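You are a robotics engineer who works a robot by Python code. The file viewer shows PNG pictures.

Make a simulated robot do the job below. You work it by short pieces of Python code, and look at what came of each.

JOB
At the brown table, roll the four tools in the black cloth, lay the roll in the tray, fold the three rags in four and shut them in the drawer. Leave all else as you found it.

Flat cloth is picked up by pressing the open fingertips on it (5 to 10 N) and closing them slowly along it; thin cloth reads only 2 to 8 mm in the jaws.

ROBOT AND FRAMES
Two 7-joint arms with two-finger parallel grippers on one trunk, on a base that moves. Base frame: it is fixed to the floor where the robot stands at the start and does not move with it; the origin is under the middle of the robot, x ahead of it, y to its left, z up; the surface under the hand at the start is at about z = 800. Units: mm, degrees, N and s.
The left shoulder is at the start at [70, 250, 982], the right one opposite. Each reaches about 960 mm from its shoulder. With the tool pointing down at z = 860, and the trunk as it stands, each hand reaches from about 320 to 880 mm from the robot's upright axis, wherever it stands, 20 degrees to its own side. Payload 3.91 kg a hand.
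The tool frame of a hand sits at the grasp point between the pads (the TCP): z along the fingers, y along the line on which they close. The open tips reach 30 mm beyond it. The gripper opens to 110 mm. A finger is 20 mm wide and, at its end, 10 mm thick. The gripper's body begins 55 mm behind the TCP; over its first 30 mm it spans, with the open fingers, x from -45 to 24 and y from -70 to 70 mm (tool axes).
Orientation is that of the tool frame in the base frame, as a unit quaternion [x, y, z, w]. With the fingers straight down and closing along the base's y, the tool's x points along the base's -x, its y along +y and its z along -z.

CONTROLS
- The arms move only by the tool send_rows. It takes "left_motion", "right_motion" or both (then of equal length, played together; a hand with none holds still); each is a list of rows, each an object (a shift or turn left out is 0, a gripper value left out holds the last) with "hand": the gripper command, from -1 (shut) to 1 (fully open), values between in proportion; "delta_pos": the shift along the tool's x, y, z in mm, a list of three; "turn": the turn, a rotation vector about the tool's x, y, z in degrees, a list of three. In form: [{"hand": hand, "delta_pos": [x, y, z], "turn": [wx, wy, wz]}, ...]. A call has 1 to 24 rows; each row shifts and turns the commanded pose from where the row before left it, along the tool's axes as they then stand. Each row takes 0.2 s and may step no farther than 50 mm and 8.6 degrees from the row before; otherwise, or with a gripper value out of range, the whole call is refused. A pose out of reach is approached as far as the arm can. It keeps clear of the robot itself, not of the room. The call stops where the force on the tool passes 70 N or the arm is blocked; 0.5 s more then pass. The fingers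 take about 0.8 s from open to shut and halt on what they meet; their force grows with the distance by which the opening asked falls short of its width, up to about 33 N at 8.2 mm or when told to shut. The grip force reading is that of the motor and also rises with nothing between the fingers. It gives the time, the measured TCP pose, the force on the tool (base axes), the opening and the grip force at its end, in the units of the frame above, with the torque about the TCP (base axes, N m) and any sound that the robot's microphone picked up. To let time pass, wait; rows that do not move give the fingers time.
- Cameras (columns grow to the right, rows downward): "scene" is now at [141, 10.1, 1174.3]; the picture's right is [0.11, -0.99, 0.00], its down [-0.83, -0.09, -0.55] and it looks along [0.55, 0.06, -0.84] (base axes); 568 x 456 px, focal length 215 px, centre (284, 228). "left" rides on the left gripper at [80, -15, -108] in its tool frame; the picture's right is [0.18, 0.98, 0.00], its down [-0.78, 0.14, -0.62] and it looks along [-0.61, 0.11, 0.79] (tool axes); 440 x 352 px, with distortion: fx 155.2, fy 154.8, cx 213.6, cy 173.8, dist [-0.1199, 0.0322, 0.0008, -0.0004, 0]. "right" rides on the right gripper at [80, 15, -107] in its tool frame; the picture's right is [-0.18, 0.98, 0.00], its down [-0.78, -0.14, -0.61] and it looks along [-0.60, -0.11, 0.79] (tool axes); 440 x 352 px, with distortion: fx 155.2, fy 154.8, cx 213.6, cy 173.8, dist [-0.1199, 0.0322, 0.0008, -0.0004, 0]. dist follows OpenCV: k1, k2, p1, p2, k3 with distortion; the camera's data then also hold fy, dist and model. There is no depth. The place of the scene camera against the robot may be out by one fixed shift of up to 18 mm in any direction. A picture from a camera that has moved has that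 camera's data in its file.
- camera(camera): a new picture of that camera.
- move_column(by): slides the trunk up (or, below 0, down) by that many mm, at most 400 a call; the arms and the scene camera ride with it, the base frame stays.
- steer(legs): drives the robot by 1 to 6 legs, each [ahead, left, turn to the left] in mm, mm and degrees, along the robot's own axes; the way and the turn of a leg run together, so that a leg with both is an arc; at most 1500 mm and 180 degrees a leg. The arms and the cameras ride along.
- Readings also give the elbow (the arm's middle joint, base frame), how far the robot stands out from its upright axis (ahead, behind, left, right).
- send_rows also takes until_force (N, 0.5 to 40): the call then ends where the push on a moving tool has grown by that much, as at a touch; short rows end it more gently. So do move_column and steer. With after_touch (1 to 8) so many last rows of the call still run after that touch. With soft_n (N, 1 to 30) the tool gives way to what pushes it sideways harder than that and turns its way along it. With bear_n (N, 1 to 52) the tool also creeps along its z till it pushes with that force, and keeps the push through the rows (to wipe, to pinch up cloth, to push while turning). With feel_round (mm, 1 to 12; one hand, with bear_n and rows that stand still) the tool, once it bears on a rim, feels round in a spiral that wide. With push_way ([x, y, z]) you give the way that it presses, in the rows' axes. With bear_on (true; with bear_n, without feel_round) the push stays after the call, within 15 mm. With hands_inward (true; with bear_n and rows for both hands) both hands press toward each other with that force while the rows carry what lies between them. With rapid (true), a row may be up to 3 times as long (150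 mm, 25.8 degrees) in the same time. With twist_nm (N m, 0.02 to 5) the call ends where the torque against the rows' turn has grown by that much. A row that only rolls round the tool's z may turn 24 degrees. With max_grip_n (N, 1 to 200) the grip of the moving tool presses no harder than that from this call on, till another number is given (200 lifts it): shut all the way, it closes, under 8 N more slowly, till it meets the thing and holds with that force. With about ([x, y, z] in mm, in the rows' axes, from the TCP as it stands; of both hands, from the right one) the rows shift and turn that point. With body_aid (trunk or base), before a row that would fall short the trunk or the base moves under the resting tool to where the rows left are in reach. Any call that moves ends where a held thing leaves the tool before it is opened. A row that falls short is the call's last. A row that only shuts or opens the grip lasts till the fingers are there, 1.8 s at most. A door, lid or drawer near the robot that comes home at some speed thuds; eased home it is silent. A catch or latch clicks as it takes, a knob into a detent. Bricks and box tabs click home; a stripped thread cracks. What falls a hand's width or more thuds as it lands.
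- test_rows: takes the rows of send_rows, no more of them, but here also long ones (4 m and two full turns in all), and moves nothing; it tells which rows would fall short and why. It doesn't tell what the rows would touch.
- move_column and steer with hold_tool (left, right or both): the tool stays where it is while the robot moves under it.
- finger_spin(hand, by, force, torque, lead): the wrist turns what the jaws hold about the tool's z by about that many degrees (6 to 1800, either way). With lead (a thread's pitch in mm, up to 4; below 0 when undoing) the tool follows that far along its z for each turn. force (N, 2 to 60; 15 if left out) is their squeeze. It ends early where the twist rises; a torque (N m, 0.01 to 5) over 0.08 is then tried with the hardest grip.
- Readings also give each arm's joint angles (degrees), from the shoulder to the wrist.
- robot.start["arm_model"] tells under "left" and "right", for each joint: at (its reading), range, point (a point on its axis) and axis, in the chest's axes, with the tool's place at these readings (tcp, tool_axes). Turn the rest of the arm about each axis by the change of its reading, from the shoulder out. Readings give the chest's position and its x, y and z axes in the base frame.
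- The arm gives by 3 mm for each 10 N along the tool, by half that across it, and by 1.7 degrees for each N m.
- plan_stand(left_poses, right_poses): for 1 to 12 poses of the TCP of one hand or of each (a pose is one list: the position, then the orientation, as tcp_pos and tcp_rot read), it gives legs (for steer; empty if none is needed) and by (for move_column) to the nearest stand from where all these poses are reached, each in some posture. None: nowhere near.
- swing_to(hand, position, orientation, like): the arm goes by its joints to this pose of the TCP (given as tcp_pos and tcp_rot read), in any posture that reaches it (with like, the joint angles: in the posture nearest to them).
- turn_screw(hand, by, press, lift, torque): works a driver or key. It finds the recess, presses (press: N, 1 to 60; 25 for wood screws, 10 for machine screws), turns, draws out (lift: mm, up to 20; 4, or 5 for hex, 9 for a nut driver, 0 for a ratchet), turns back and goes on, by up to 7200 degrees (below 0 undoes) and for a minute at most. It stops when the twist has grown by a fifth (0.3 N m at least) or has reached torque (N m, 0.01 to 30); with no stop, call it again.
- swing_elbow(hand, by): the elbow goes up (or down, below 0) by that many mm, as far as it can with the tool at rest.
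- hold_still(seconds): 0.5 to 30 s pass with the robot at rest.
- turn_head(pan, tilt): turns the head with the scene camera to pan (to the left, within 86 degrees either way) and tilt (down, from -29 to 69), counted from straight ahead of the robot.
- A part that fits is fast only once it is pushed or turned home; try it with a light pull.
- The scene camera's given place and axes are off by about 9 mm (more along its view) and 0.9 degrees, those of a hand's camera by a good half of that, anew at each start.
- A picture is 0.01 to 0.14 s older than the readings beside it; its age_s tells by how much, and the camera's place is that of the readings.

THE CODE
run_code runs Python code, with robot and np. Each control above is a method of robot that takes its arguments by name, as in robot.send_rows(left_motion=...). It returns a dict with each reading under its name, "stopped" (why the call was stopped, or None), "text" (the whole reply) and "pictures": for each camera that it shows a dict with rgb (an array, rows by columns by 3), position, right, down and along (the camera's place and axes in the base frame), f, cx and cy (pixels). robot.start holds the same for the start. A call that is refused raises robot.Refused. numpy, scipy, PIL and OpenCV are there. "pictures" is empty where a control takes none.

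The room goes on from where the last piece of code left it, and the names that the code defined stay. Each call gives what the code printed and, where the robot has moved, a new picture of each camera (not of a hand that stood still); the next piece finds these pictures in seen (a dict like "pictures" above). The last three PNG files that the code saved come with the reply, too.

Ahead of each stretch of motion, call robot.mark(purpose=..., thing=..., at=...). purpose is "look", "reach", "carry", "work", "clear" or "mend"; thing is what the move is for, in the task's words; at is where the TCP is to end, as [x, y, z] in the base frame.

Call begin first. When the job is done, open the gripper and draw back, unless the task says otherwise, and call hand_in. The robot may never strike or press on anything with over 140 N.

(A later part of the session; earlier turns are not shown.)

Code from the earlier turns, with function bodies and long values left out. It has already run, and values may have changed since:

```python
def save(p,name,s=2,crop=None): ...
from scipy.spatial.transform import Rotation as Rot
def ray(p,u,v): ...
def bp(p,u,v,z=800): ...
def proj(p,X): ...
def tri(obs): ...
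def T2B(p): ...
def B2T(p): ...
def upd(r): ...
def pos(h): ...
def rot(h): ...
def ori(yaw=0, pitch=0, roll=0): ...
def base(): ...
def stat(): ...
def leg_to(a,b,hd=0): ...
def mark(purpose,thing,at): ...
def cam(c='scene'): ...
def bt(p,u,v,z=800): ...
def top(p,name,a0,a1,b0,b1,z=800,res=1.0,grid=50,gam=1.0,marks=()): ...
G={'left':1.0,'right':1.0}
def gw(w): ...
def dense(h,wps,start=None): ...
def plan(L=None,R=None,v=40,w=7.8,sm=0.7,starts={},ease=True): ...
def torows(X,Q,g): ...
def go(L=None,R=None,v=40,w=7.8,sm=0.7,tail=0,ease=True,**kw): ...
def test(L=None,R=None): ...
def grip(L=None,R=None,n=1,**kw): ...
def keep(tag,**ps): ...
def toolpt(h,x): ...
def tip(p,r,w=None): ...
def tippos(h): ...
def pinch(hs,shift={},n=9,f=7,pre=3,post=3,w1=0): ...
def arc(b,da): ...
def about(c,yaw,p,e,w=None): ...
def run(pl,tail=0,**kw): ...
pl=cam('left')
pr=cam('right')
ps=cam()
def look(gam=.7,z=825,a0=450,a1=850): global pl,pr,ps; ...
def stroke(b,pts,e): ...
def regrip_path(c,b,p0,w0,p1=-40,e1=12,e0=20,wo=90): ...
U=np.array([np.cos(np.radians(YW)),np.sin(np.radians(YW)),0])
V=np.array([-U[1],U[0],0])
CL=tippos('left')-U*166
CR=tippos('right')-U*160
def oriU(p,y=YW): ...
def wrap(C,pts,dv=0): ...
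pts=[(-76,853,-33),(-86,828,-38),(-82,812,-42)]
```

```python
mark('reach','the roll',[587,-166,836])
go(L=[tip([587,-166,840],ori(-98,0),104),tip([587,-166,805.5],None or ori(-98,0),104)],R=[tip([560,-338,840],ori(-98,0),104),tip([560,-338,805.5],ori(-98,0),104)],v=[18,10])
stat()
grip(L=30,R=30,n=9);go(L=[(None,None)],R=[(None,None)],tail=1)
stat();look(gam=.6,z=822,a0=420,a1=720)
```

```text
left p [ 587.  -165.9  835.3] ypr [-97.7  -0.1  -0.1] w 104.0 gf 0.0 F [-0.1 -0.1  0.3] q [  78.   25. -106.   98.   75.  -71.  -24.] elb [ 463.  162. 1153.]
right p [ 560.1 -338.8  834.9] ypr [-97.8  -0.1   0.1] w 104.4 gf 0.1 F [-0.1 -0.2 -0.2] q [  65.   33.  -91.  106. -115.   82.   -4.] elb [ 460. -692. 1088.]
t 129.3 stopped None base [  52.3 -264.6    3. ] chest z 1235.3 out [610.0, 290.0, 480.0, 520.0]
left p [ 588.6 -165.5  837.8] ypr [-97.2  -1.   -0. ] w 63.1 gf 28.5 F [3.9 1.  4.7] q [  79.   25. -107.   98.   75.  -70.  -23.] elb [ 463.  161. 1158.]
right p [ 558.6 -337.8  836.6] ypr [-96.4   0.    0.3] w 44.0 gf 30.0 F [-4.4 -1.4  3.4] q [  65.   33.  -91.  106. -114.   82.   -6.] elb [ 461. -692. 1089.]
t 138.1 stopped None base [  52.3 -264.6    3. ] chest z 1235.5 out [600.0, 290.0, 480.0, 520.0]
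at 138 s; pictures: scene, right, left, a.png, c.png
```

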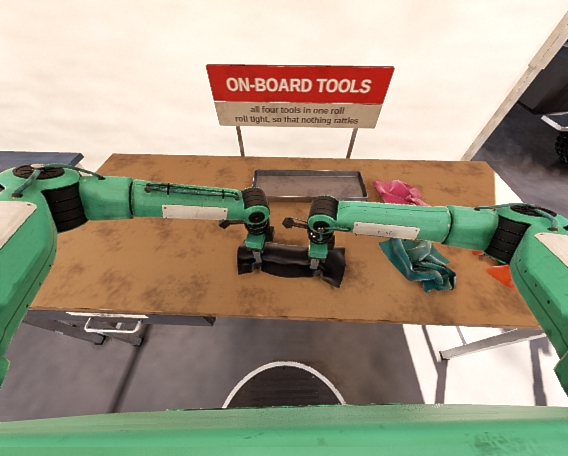

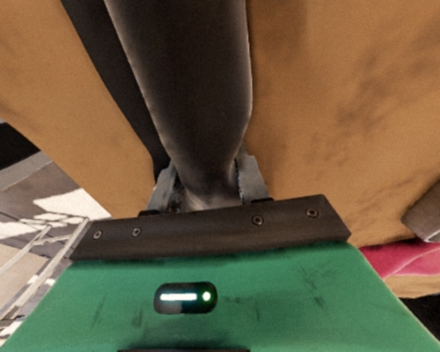

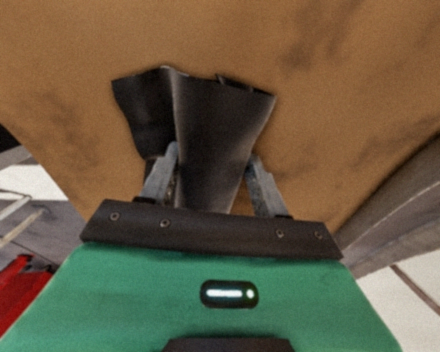

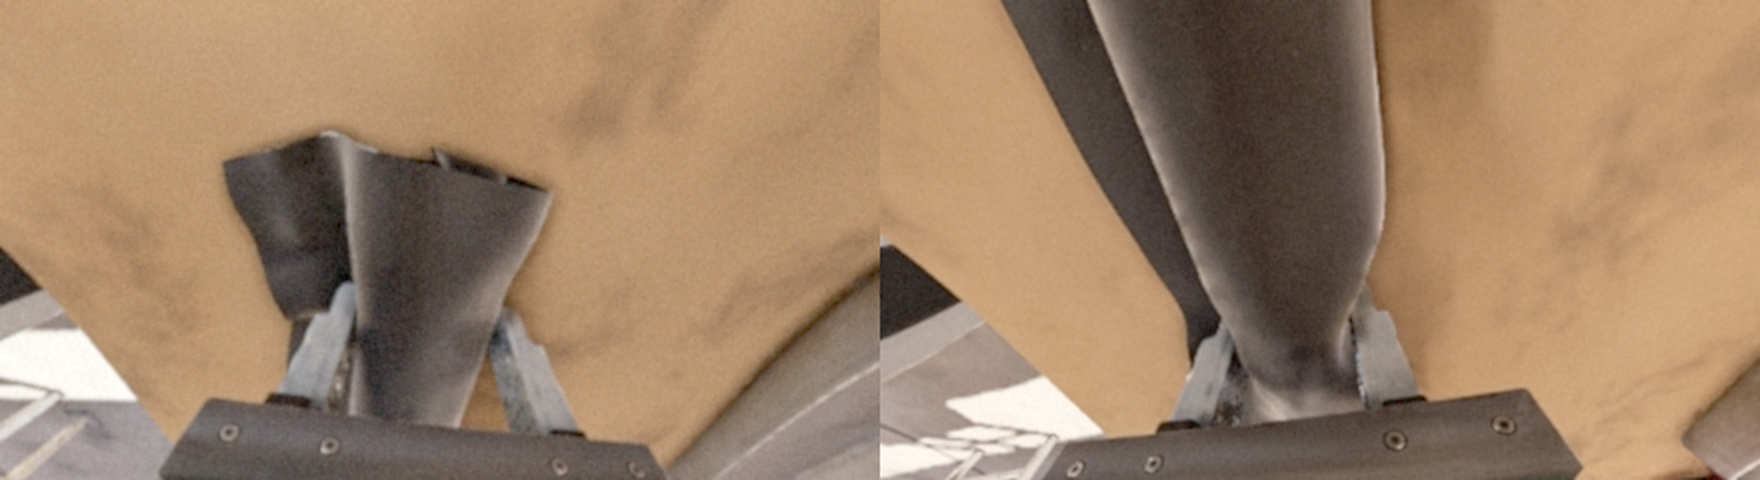

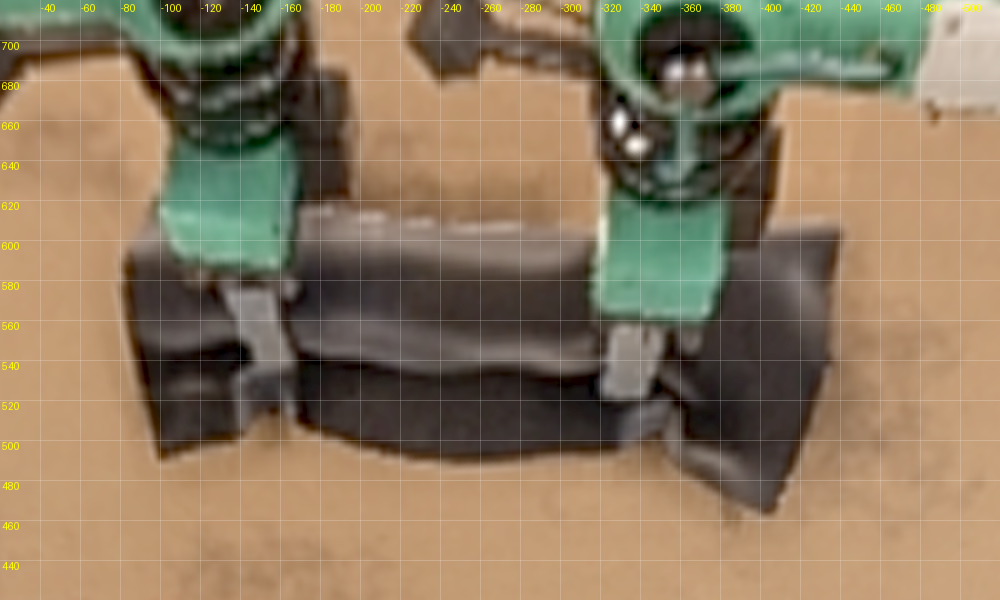

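```python
HL=(pos('left'),rot('left'));HR=(pos('right'),rot('right'))
M0=(tippos('left')+tippos('right'))/2+[0,0,16]
print(M0)
def rigid(M,yaw,pitch):
    Rr=Rot.from_euler('y',pitch,degrees=True)*Rot.from_euler('z',yaw,degrees=True)
    return [(np.array(M,float)+Rr.apply(H[0]-M0),Rr*H[1]) for H in(HL,HR)]
def rgo(seq,**kw):
    W=[rigid(*s) for s in seq];return go(L=[w[0] for w in W],R=[w[1] for w in W],**kw)
def rtest(seq):
    W=[rigid(*s) for s in seq];return test(L=[w[0] for w in W],R=[w[1] for w in W])
rtest([([580,-255,870],2,0),([700,-290,925],8,-10),([940,-322,915],8,-25),([935,-322,865],8,-30),([900,-322,830],8,-33)])
mark('carry','the roll',[680,-285,935])
rgo([([577,-253,855],1,0),([610,-265,900],4,-4),([680,-285,922],8,-10)],v=18,tail=2)
stat();look(gam=.6,z=920,a0=520,a1=820)
```

```text
[ 573.9 -251.6  823.2]
left hand would fall short: row 3, 4 (row 3: the arm is stretched; short by 23.0 mm and 1.0 degrees; another posture of the arm reaches the last pose; with body_aid the robot looks for a place from which the rows are in reach)
stopped in row 5 (left hand): the held thing left the tool; the commanded pose is now the measured one
left p [ 604.4 -173.5  891.6] ypr [-94.8  -2.2   0.1] w 30.3 gf 0.0 F [-0.3 -0.   0.1] q [  83.   25. -103.   99.   78.  -74.  -21.] elb [ 469.  161. 1184.]
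right p [ 584.3 -347.5  890.9] ypr [-95.3  -2.1  -0.3] w 31.5 gf 6.5 F [-0.4  0.  -4.8] q [  70.   34.  -89.  107. -111.   85.   -8.] elb [ 469. -701. 1121.]
t 139.5 stopped stopped in row 5 (left hand): the held thing left the tool; the commanded pose is now the measured one base [  52.2 -264.5    3. ] chest z 1236.0 out [610.0, 290.0, 470.0, 530.0]
at 140 s; pictures: scene, right, left, a.png, c.png
```

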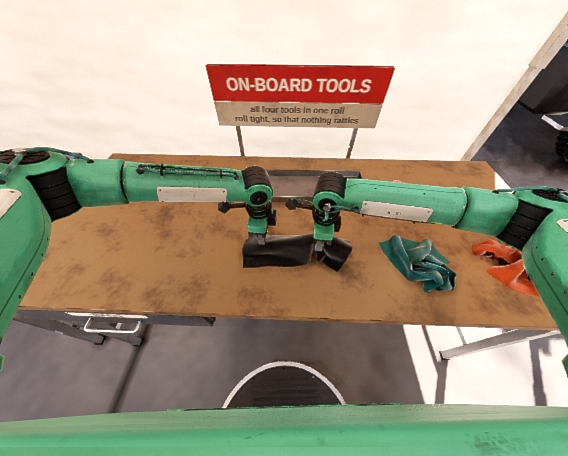

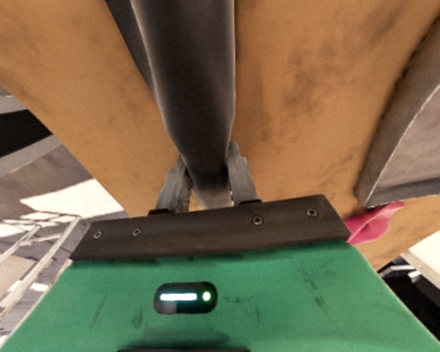

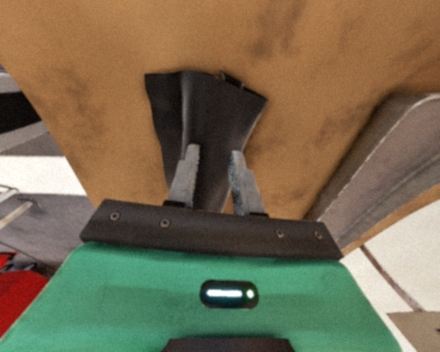

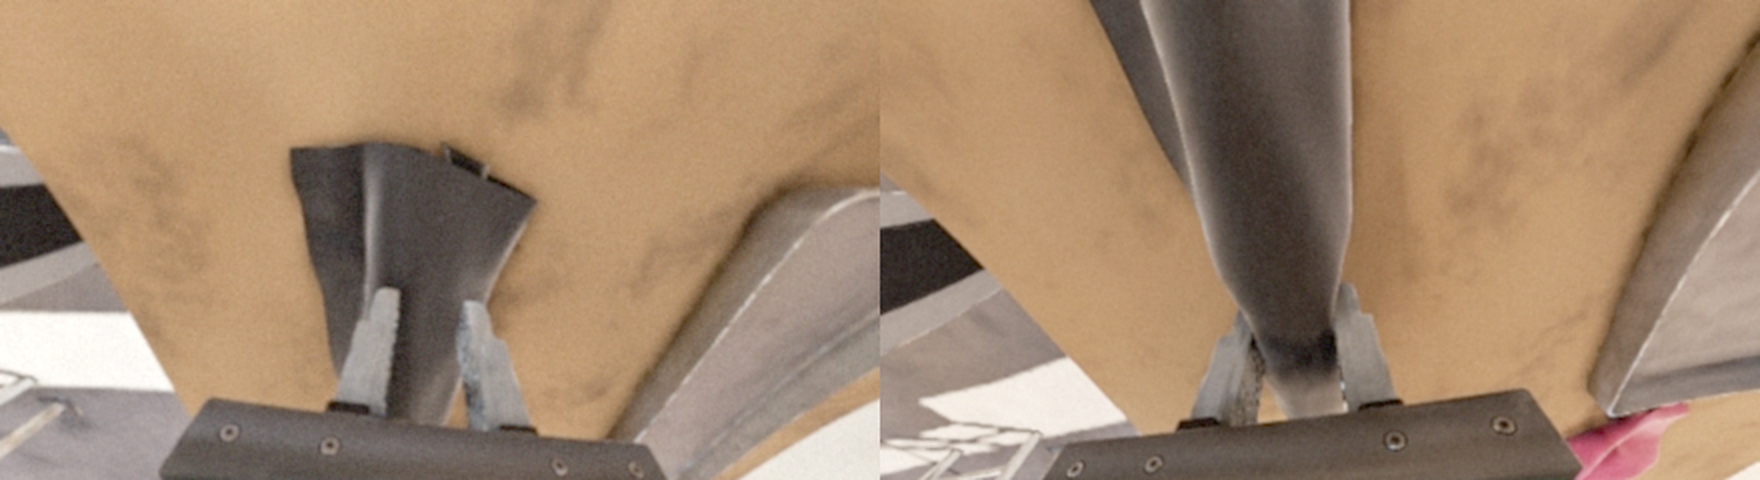

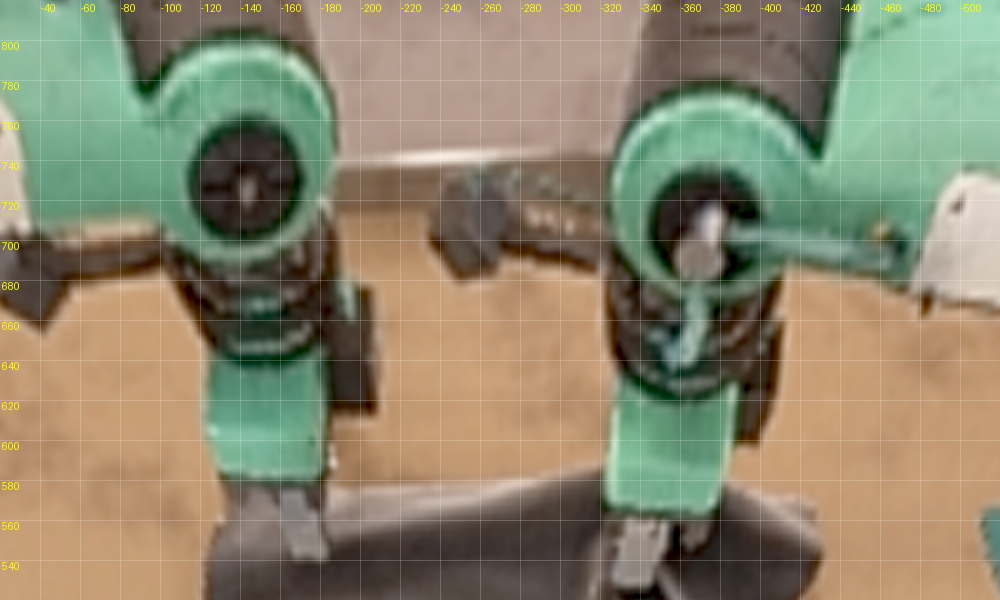

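```python
G['left']=gw(30);G['right']=gw(30)
mark('mend','the roll',[590,-170,885])
go(L=[(pos('left')+[-4,2,-2],ori(-97,0),70),(pos('left')+[-10,4,-6],None,100)],R=[(pos('right')+[-2,1,-14],None,15),(pos('right')+[-6,3,-36],ori(-96,0),5)],v=7)
stat();look(gam=.6,z=822,a0=420,a1=720)
top(pl,'b.png',450,700,-400,-40,res=0.4,z=822,grid=20,gam=.6)
```

```text
left p [ 594.4 -169.3  886.1] ypr [-97.   -0.2   0. ] w 100.5 gf 0.2 F [-0.2 -0.2  0.3] q [  82.   26. -103.  100.   79.  -75.  -24.] elb [ 466.  165. 1180.]
right p [ 577.5 -344.1  856.1] ypr [-95.8  -0.4   0.3] w 29.1 gf 31.0 F [-1.2 -0.5  0.1] q [  67.   33.  -90.  105. -112.   82.   -8.] elb [ 465. -696. 1103.]
t 142.2 stopped None base [  52.3 -264.6    3. ] chest z 1236.1 out [610.0, 290.0, 480.0, 520.0]
at 143 s; pictures: scene, right, left, a.png, c.png, b.png
```

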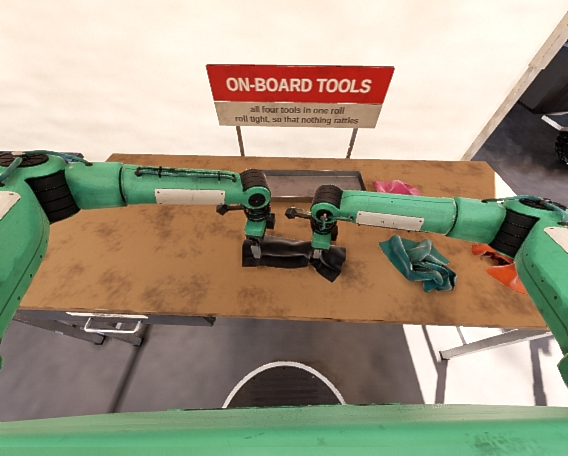

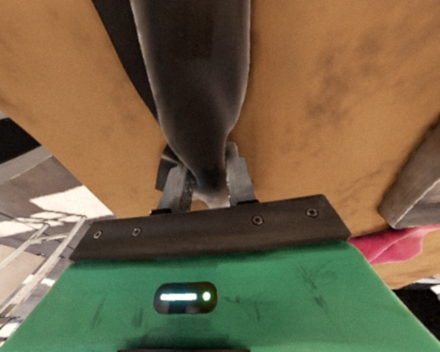

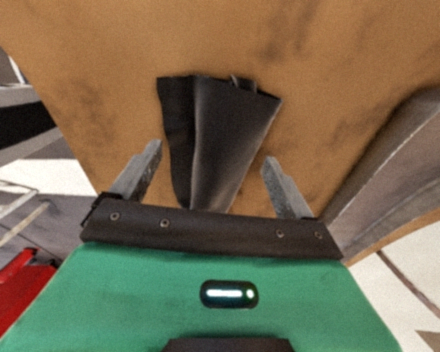

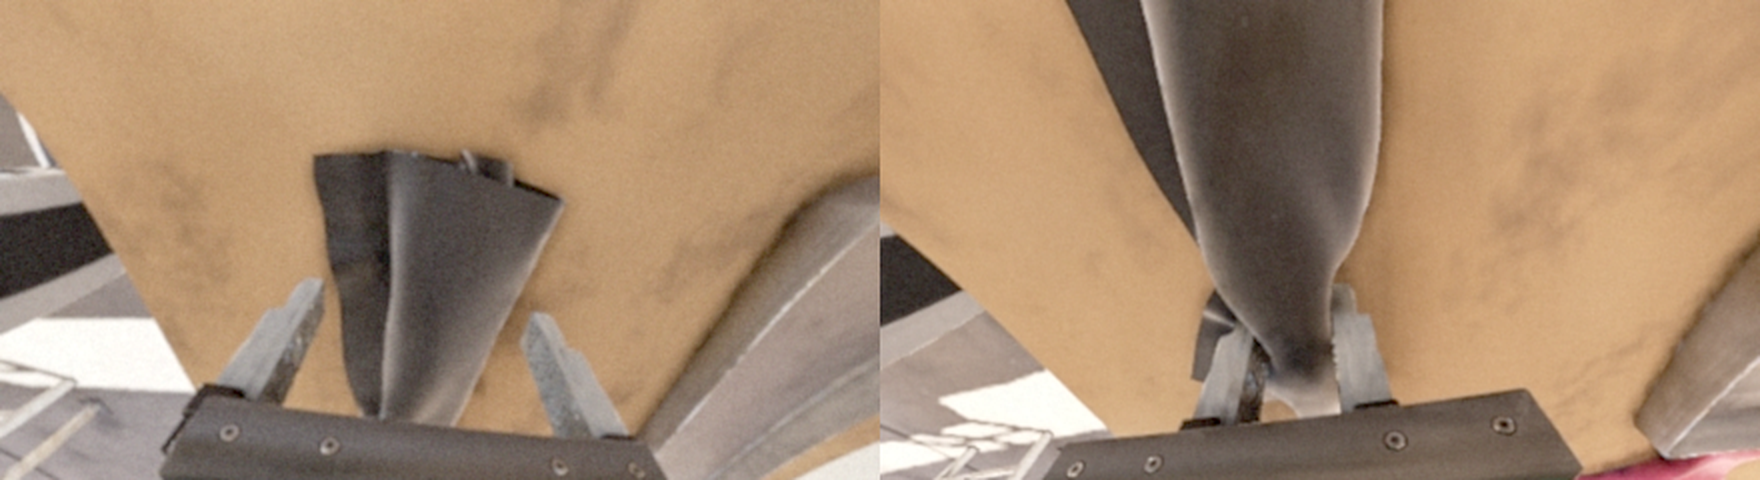

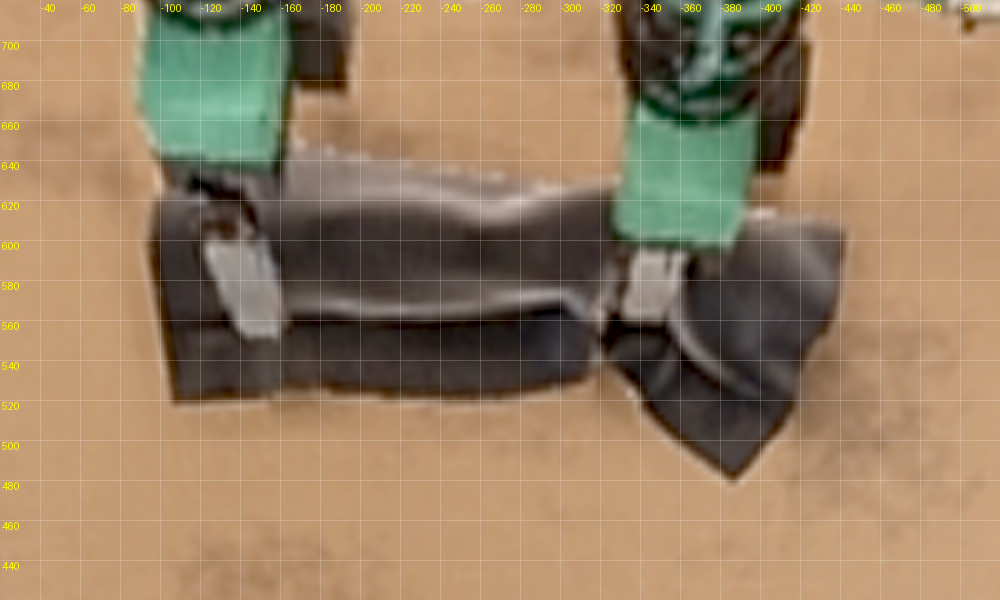

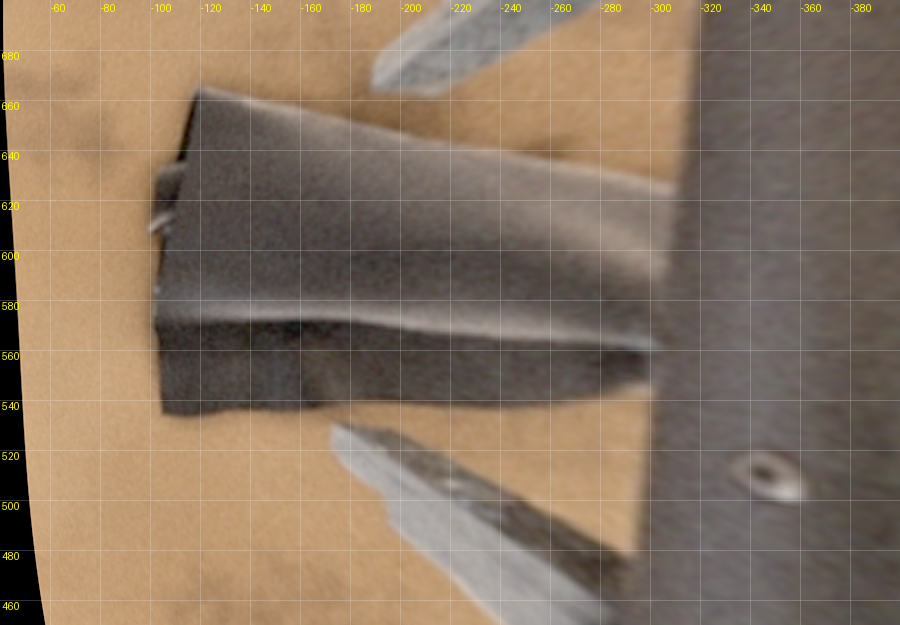

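```python
mark('mend','the roll',[611,-178,833.5])
go(L=[tip([611,-177,835],ori(-98,0),102),tip([611,-177,803.5],ori(-98,0),102)],v=[14,9])
stat()
a=[{'hand':gw(x)} for x in (90,78,0,0)]
upd(robot.send_rows(left_motion=a));G['left']=-1
stat()
mark('carry','the roll',[611,-178,860])
go(L=[(pos('left')+[0,0,22],None)],R=[(pos('right')+[0,0,14],None,0)],v=1.3,ease=False,tail=2)
stat();look(gam=.6,z=840,a0=420,a1=720)
```

```text
left p [ 610.4 -177.7  832.8] ypr [-97.8   0.   -0. ] w 100.5 gf 0.1 F [-0.4 -0.1  0.4] q [  77.   23. -105.   92.   77.  -71.  -28.] elb [ 469.  144. 1148.]
right p [ 577.8 -344.5  855.8] ypr [-96.   -0.2   0.1] w 28.6 gf 29.4 F [-1.  0.  0.] q [  67.   33.  -90.  105. -112.   82.   -8.] elb [ 465. -696. 1103.]
t 144.7 stopped None base [  52.3 -264.6    3. ] chest z 1236.0 out [630.0, 290.0, 460.0, 520.0]
left p [ 610.7 -178.   833.6] ypr [-98.   0.  -0.] w 39.6 gf 33.2 F [ 1.5 -2.   1.6] q [  77.   23. -104.   92.   77.  -71.  -28.] elb [ 469.  144. 1148.]
right p [ 577.1 -343.6  858.5] ypr [-96.3   0.    0.2] w 13.6 gf 22.8 F [-3.5  0.   5.7] q [  67.   33.  -90.  105. -112.   83.   -8.] elb [ 466. -694. 1103.]
t 152.1 stopped None base [  52.3 -264.6    3. ] chest z 1236.1 out [620.0, 290.0, 460.0, 520.0]
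left p [ 611.2 -177.2  855.6] ypr [-98.   -0.1  -0.1] w 30.4 gf 32.5 F [ 0.7 -0.1  0.3] q [  80.   23. -104.   94.   78.  -72.  -27.] elb [ 471.  147. 1164.]
right p [ 577.9 -344.5  868.5] ypr [-95.8   0.3  -0.2] w 6.3 gf 17.7 F [-1.3  0.3 -2.1] q [  68.   33.  -90.  105. -111.   84.   -8.] elb [ 467. -696. 1108.]
t 156.2 stopped None base [  52.2 -264.5    3. ] chest z 1235.3 out [620.0, 290.0, 460.0, 520.0]
at 157 s; pictures: scene, right, left, a.png, c.png
```

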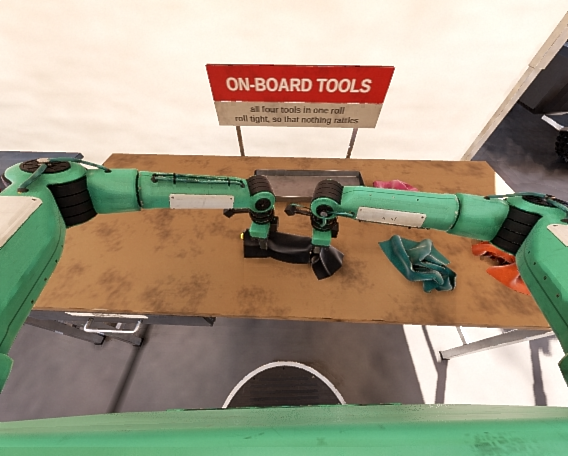

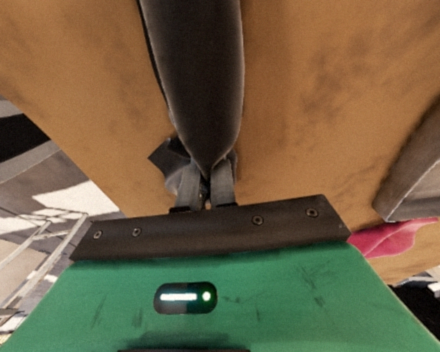

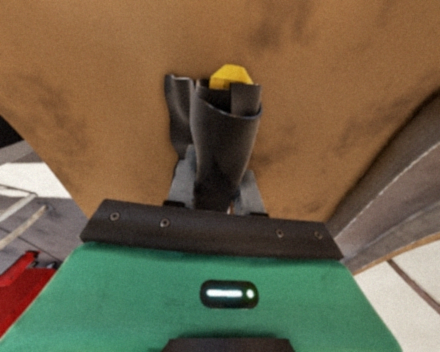

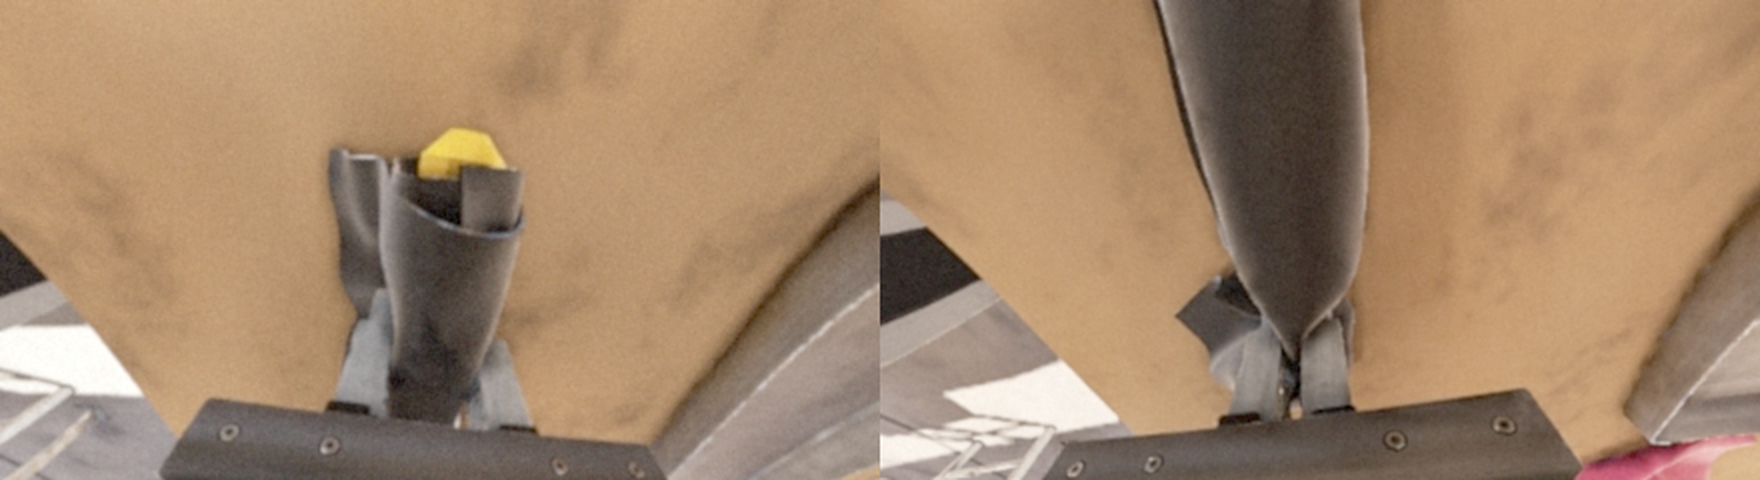

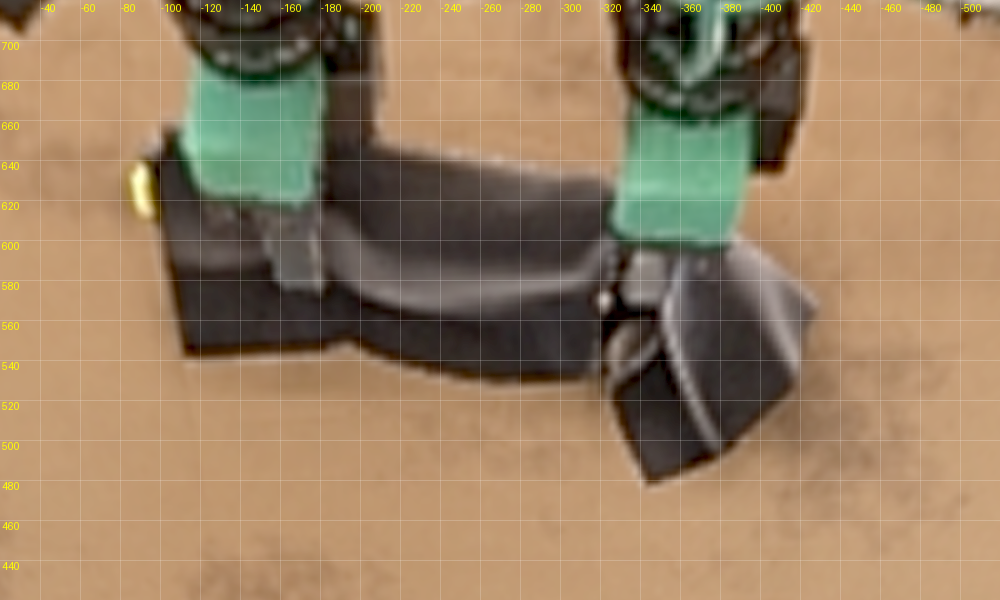

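```python
go(L=[(pos('left')+[0,1,42],None)],R=[(pos('right')+[4,-3,34],None,0)],v=4,ease=False,tail=3)
stat();look(gam=.6,z=860,a0=420,a1=720)
save((255*(ps['rgb']/255.)**.6).astype(np.uint8),'b.png',7,(220,190,370,300))
```

```text
left p [ 611.1 -176.7  896.5] ypr [-97.8   0.   -0. ] w 30.3 gf 32.9 F [-0.3 -1.  -4. ] q [  82.   24. -102.   97.   81.  -76.  -27.] elb [ 471.  156. 1183.]
right p [ 582.  -347.2  902.8] ypr [-95.8  -0.1  -0.2] w 4.9 gf 33.0 F [-0.8  0.9 -3.4] q [  71.   34.  -88.  107. -108.   87.   -8.] elb [ 470. -700. 1124.]
t 160.7 stopped None base [  52.3 -264.6    3. ] chest z 1235.3 out [620.0, 290.0, 470.0, 530.0]
at 161 s; pictures: scene, right, left, a.png, c.png, b.png
```

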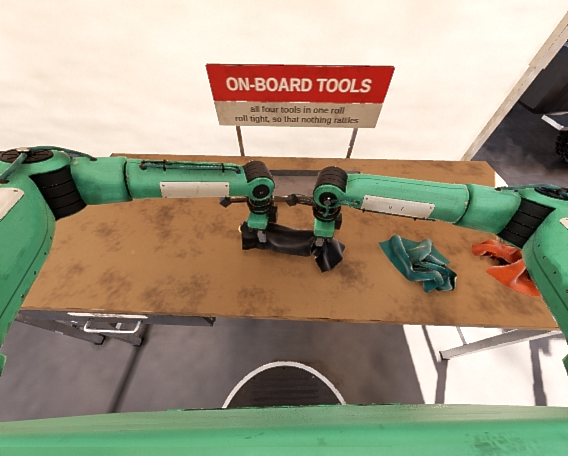

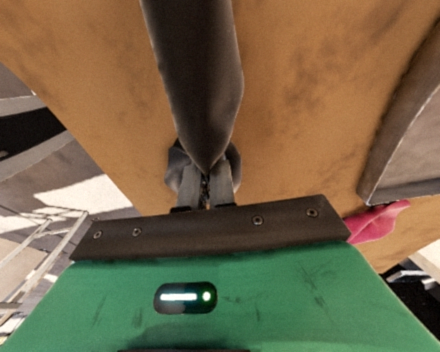

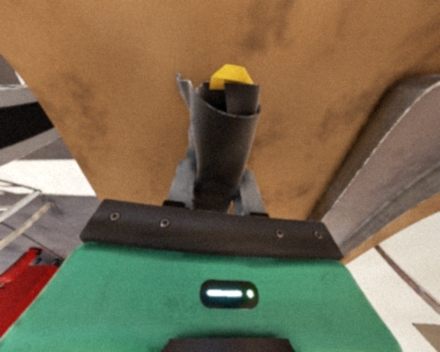

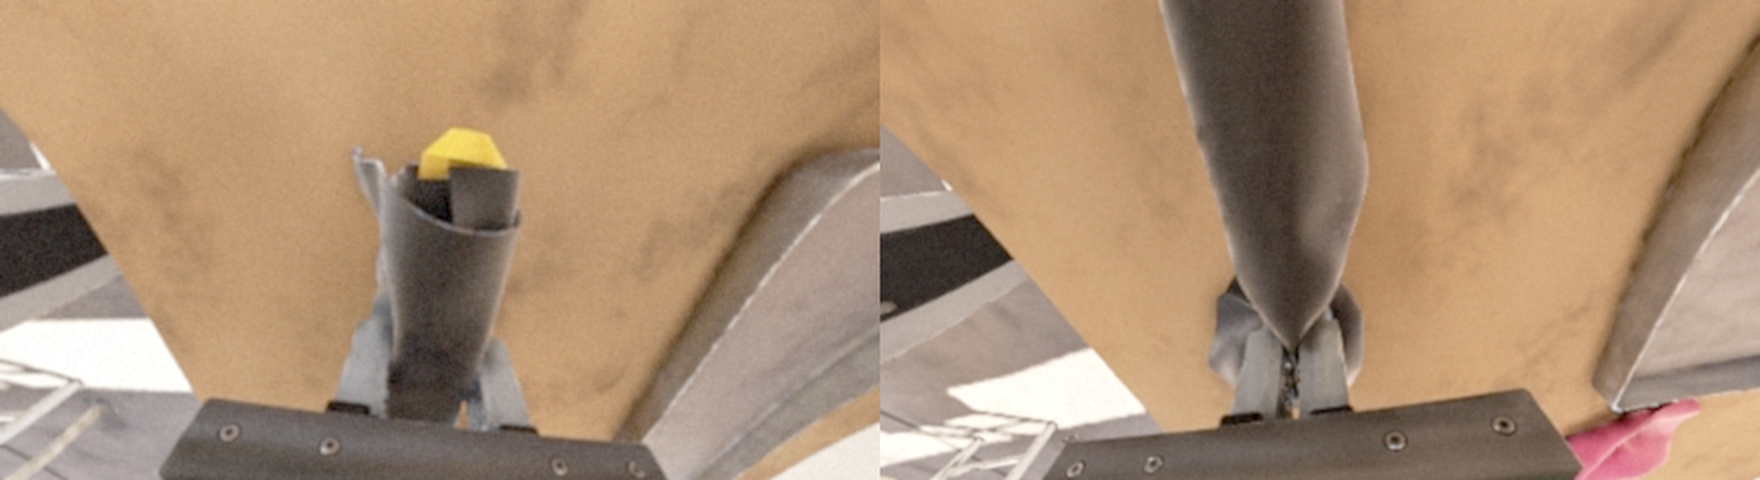

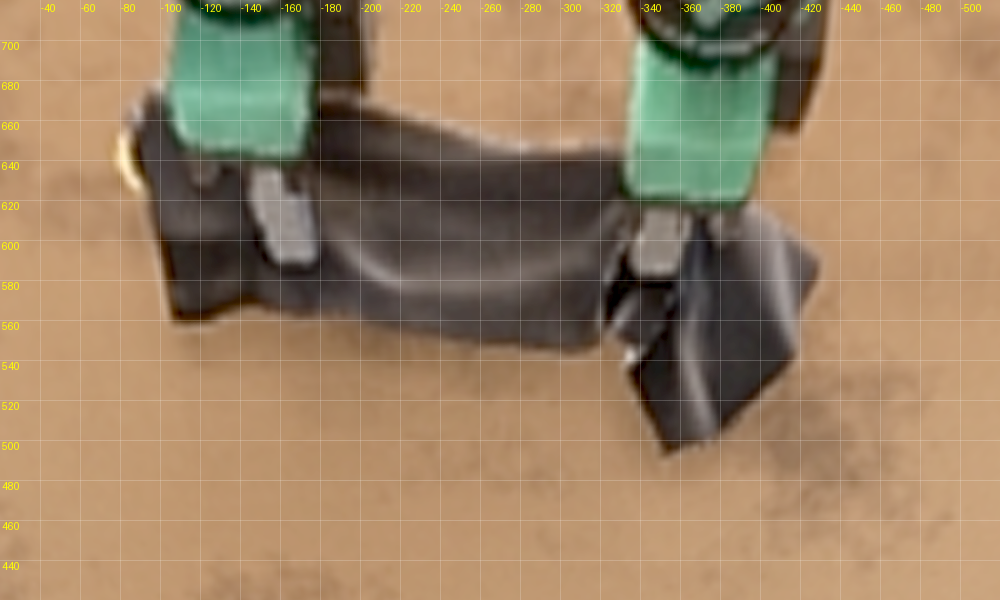

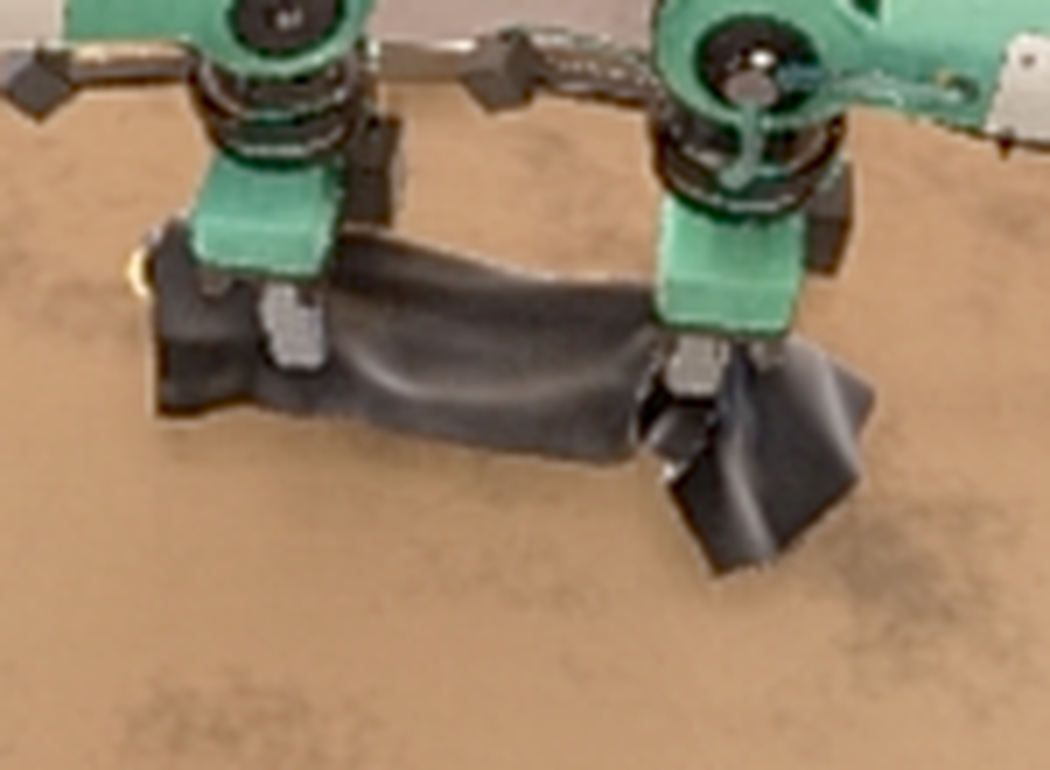

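```python
def avg(c,n=5):
    q=[cam(c) for _ in range(n)];p=dict(q[0]);p['rgb']=np.mean([x['rgb'] for x in q],0).astype(np.uint8);return p
def gm(p,g=.6): return (255*(p['rgb']/255.)**g).astype(np.uint8)
pr=avg('right');pl=avg('left');ps=avg('scene')
save(gm(pr,.5),'a.png',5,(110,0,290,215));save(gm(pl,.5),'b.png',6,(150,50,290,215));save(gm(ps,.55),'c.png',14,(290,220,360,285))
```

```text
at 161 s; pictures: a.png, b.png, c.png
```

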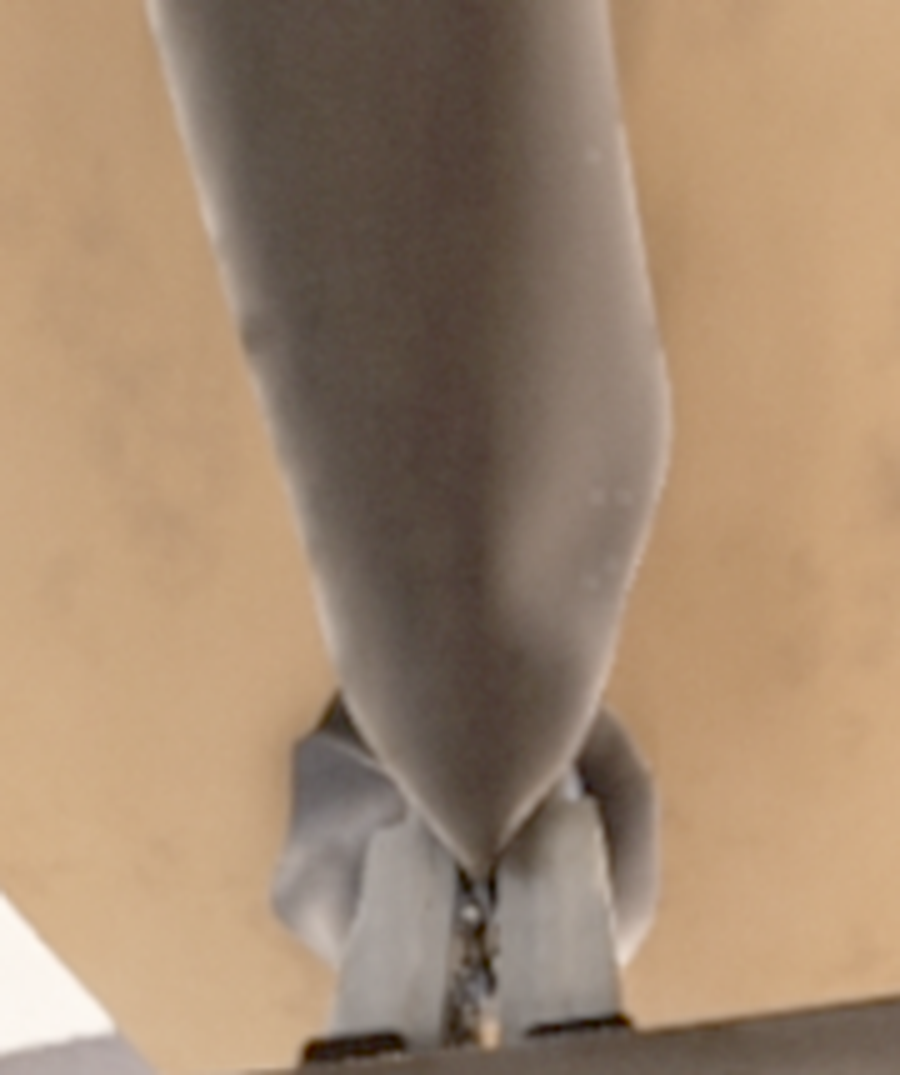

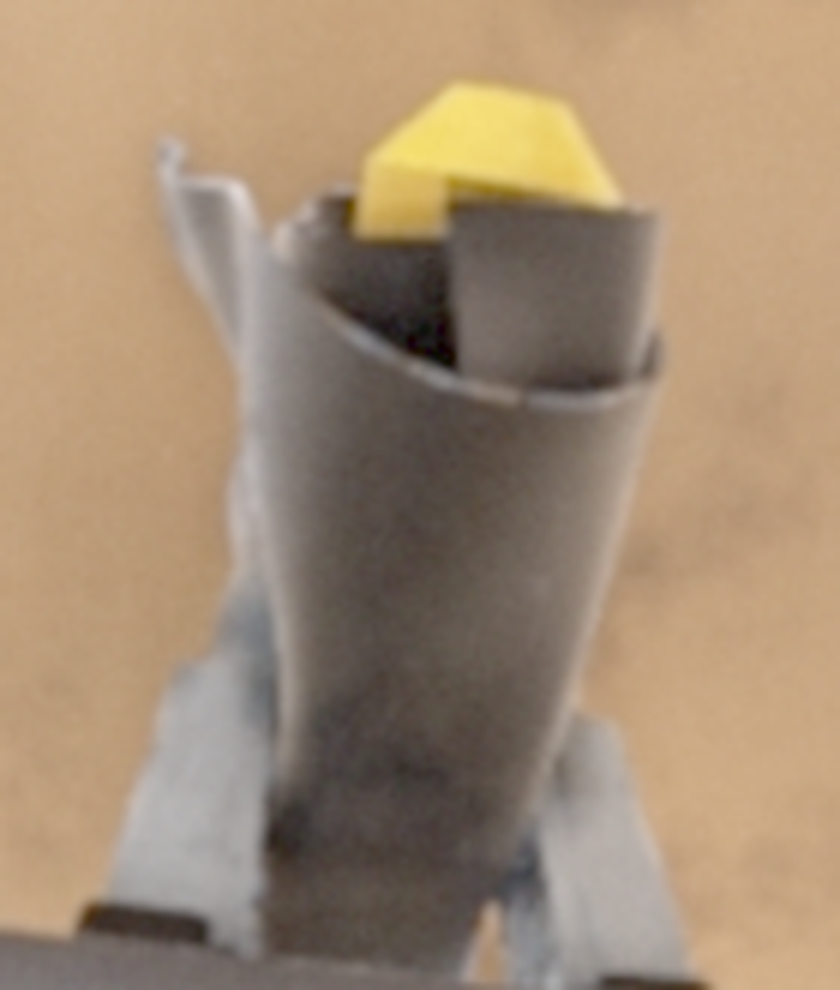

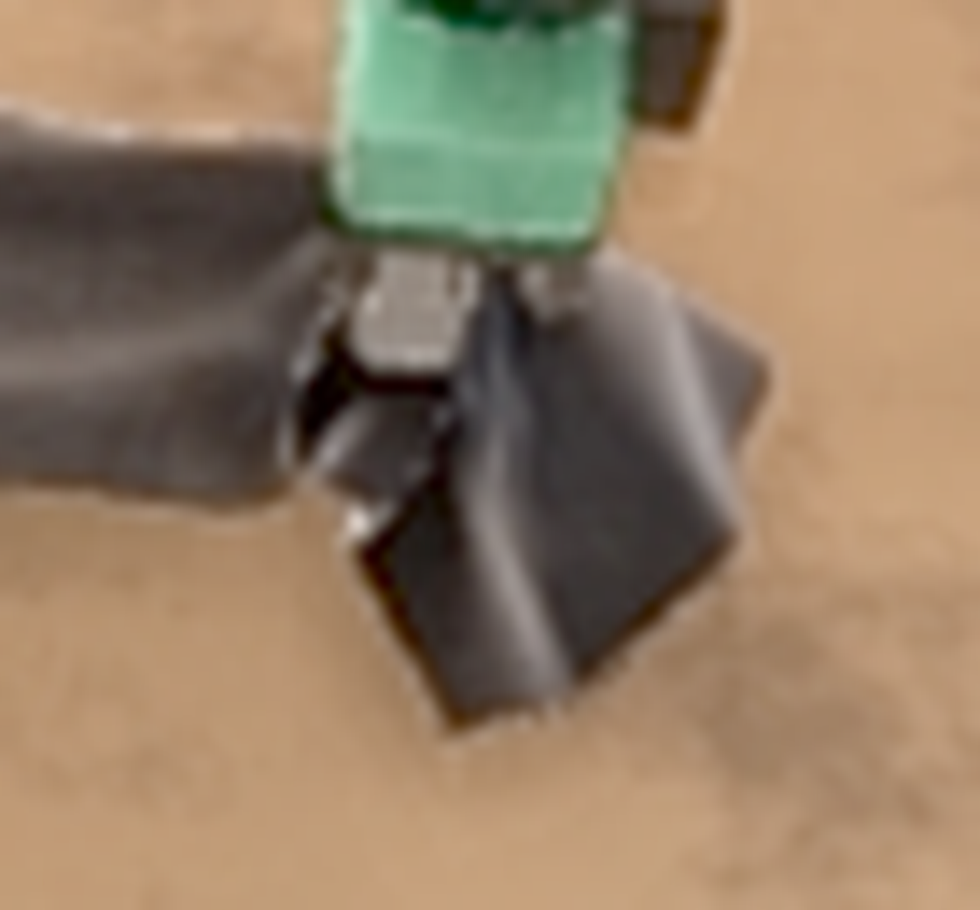

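```python
HL=(pos('left'),rot('left'));HR=(pos('right'),rot('right'))
M0=(tippos('left')+tippos('right'))/2
print(M0)
mark('carry','the roll',[940,-272,930])
rgo([([625,-266,900],3,-2),([720,-275,915],8,-6)],v=18)
upd(robot.steer(legs=[leg_to(112,-325,0)]))
stat()
ps=avg('scene',3);top(ps,'a.png',600,1100,-650,0,res=0.6,z=835,grid=20,gam=.7)
```

```text
[ 596.6 -262.   869.7]
left p [ 783.  -284.5  941.7] ypr [-93.2  -5.9  -0.2] w 30.3 gf 32.9 F [-0.1 -2.4 -4.1] q [ 86.  18. -99.  80.  83. -76. -30.] elb [ 569.   29. 1206.]
right p [ 768.2 -456.8  946.8] ypr [-91.2  -6.   -0.4] w 4.9 gf 32.7 F [-0.8  1.9 -3.3] q [  77.   30.  -85.   89. -107.   85.  -30.] elb [ 530. -758. 1158.]
t 166.7 stopped None base [ 116.2 -321.8   -0.2] chest z 1234.2 out [720.0, 290.0, 430.0, 510.0]
at 167 s; pictures: scene, right, left, a.png
```

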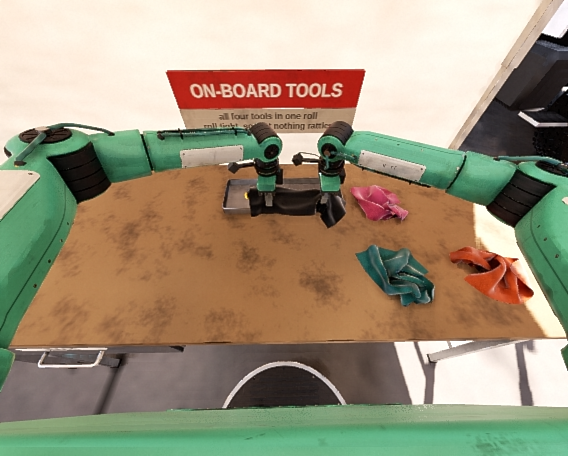

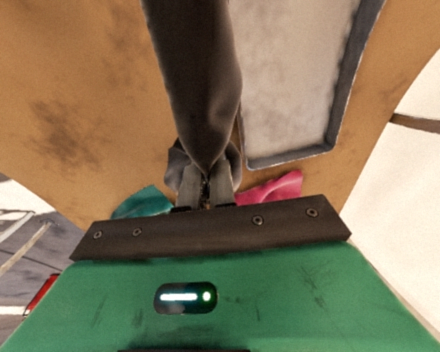

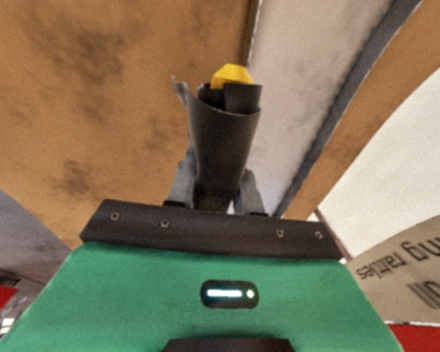

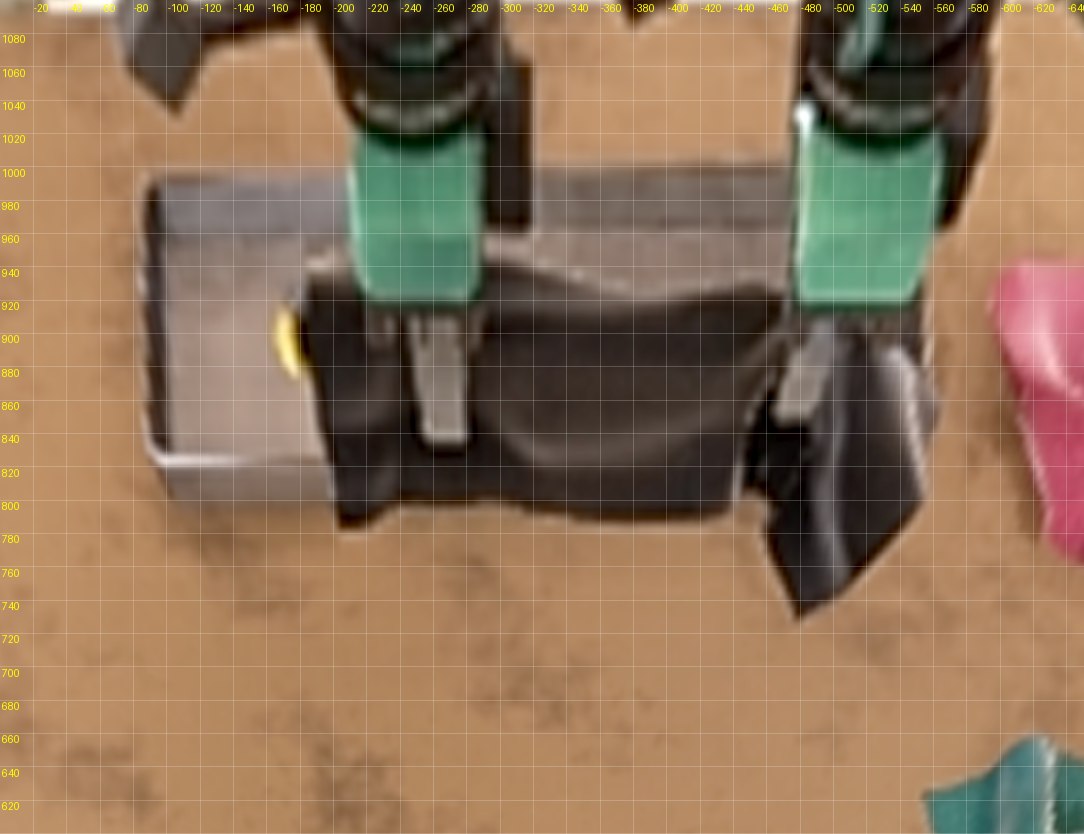

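```python
HL=(pos('left'),rot('left'));HR=(pos('right'),rot('right'))
M0=(tippos('left')+tippos('right'))/2
print(M0)
seq=[([870,-358,922],3,-4),([955,-352,915],4,-9),([957,-352,872],4,-12)]
rtest(seq+[([945,-352,845],4,-22),([905,-352,826],4,-34)])
mark('carry','the roll',[948,-266,900])
rgo(seq,v=[22,20,10],tail=2)
stat();look(gam=.6,z=835,a0=720,a1=1050)
```

```text
[ 778.7 -370.8  914.4]
every row is in reach
left p [ 950.1 -264.9  897.9] ypr [-89.  -17.7   0.3] w 30.3 gf 32.3 F [-0.1 -2.3 -3.7] q [ 80.   3. -97.  36.  78. -63. -50.] elb [ 577.  -76. 1164.]
right p [ 945.8 -437.6  903. ] ypr [-87.  -17.7   0.2] w 4.9 gf 33.4 F [-1.   2.4 -3.5] q [  77.   11.  -86.   45. -111.   67.  -55.] elb [ 569. -629. 1146.]
t 170.9 stopped None base [ 116.  -321.6   -0.2] chest z 1235.3 out [870.0, 290.0, 320.0, 380.0]
at 171 s; pictures: scene, right, left, a.png, c.png
```

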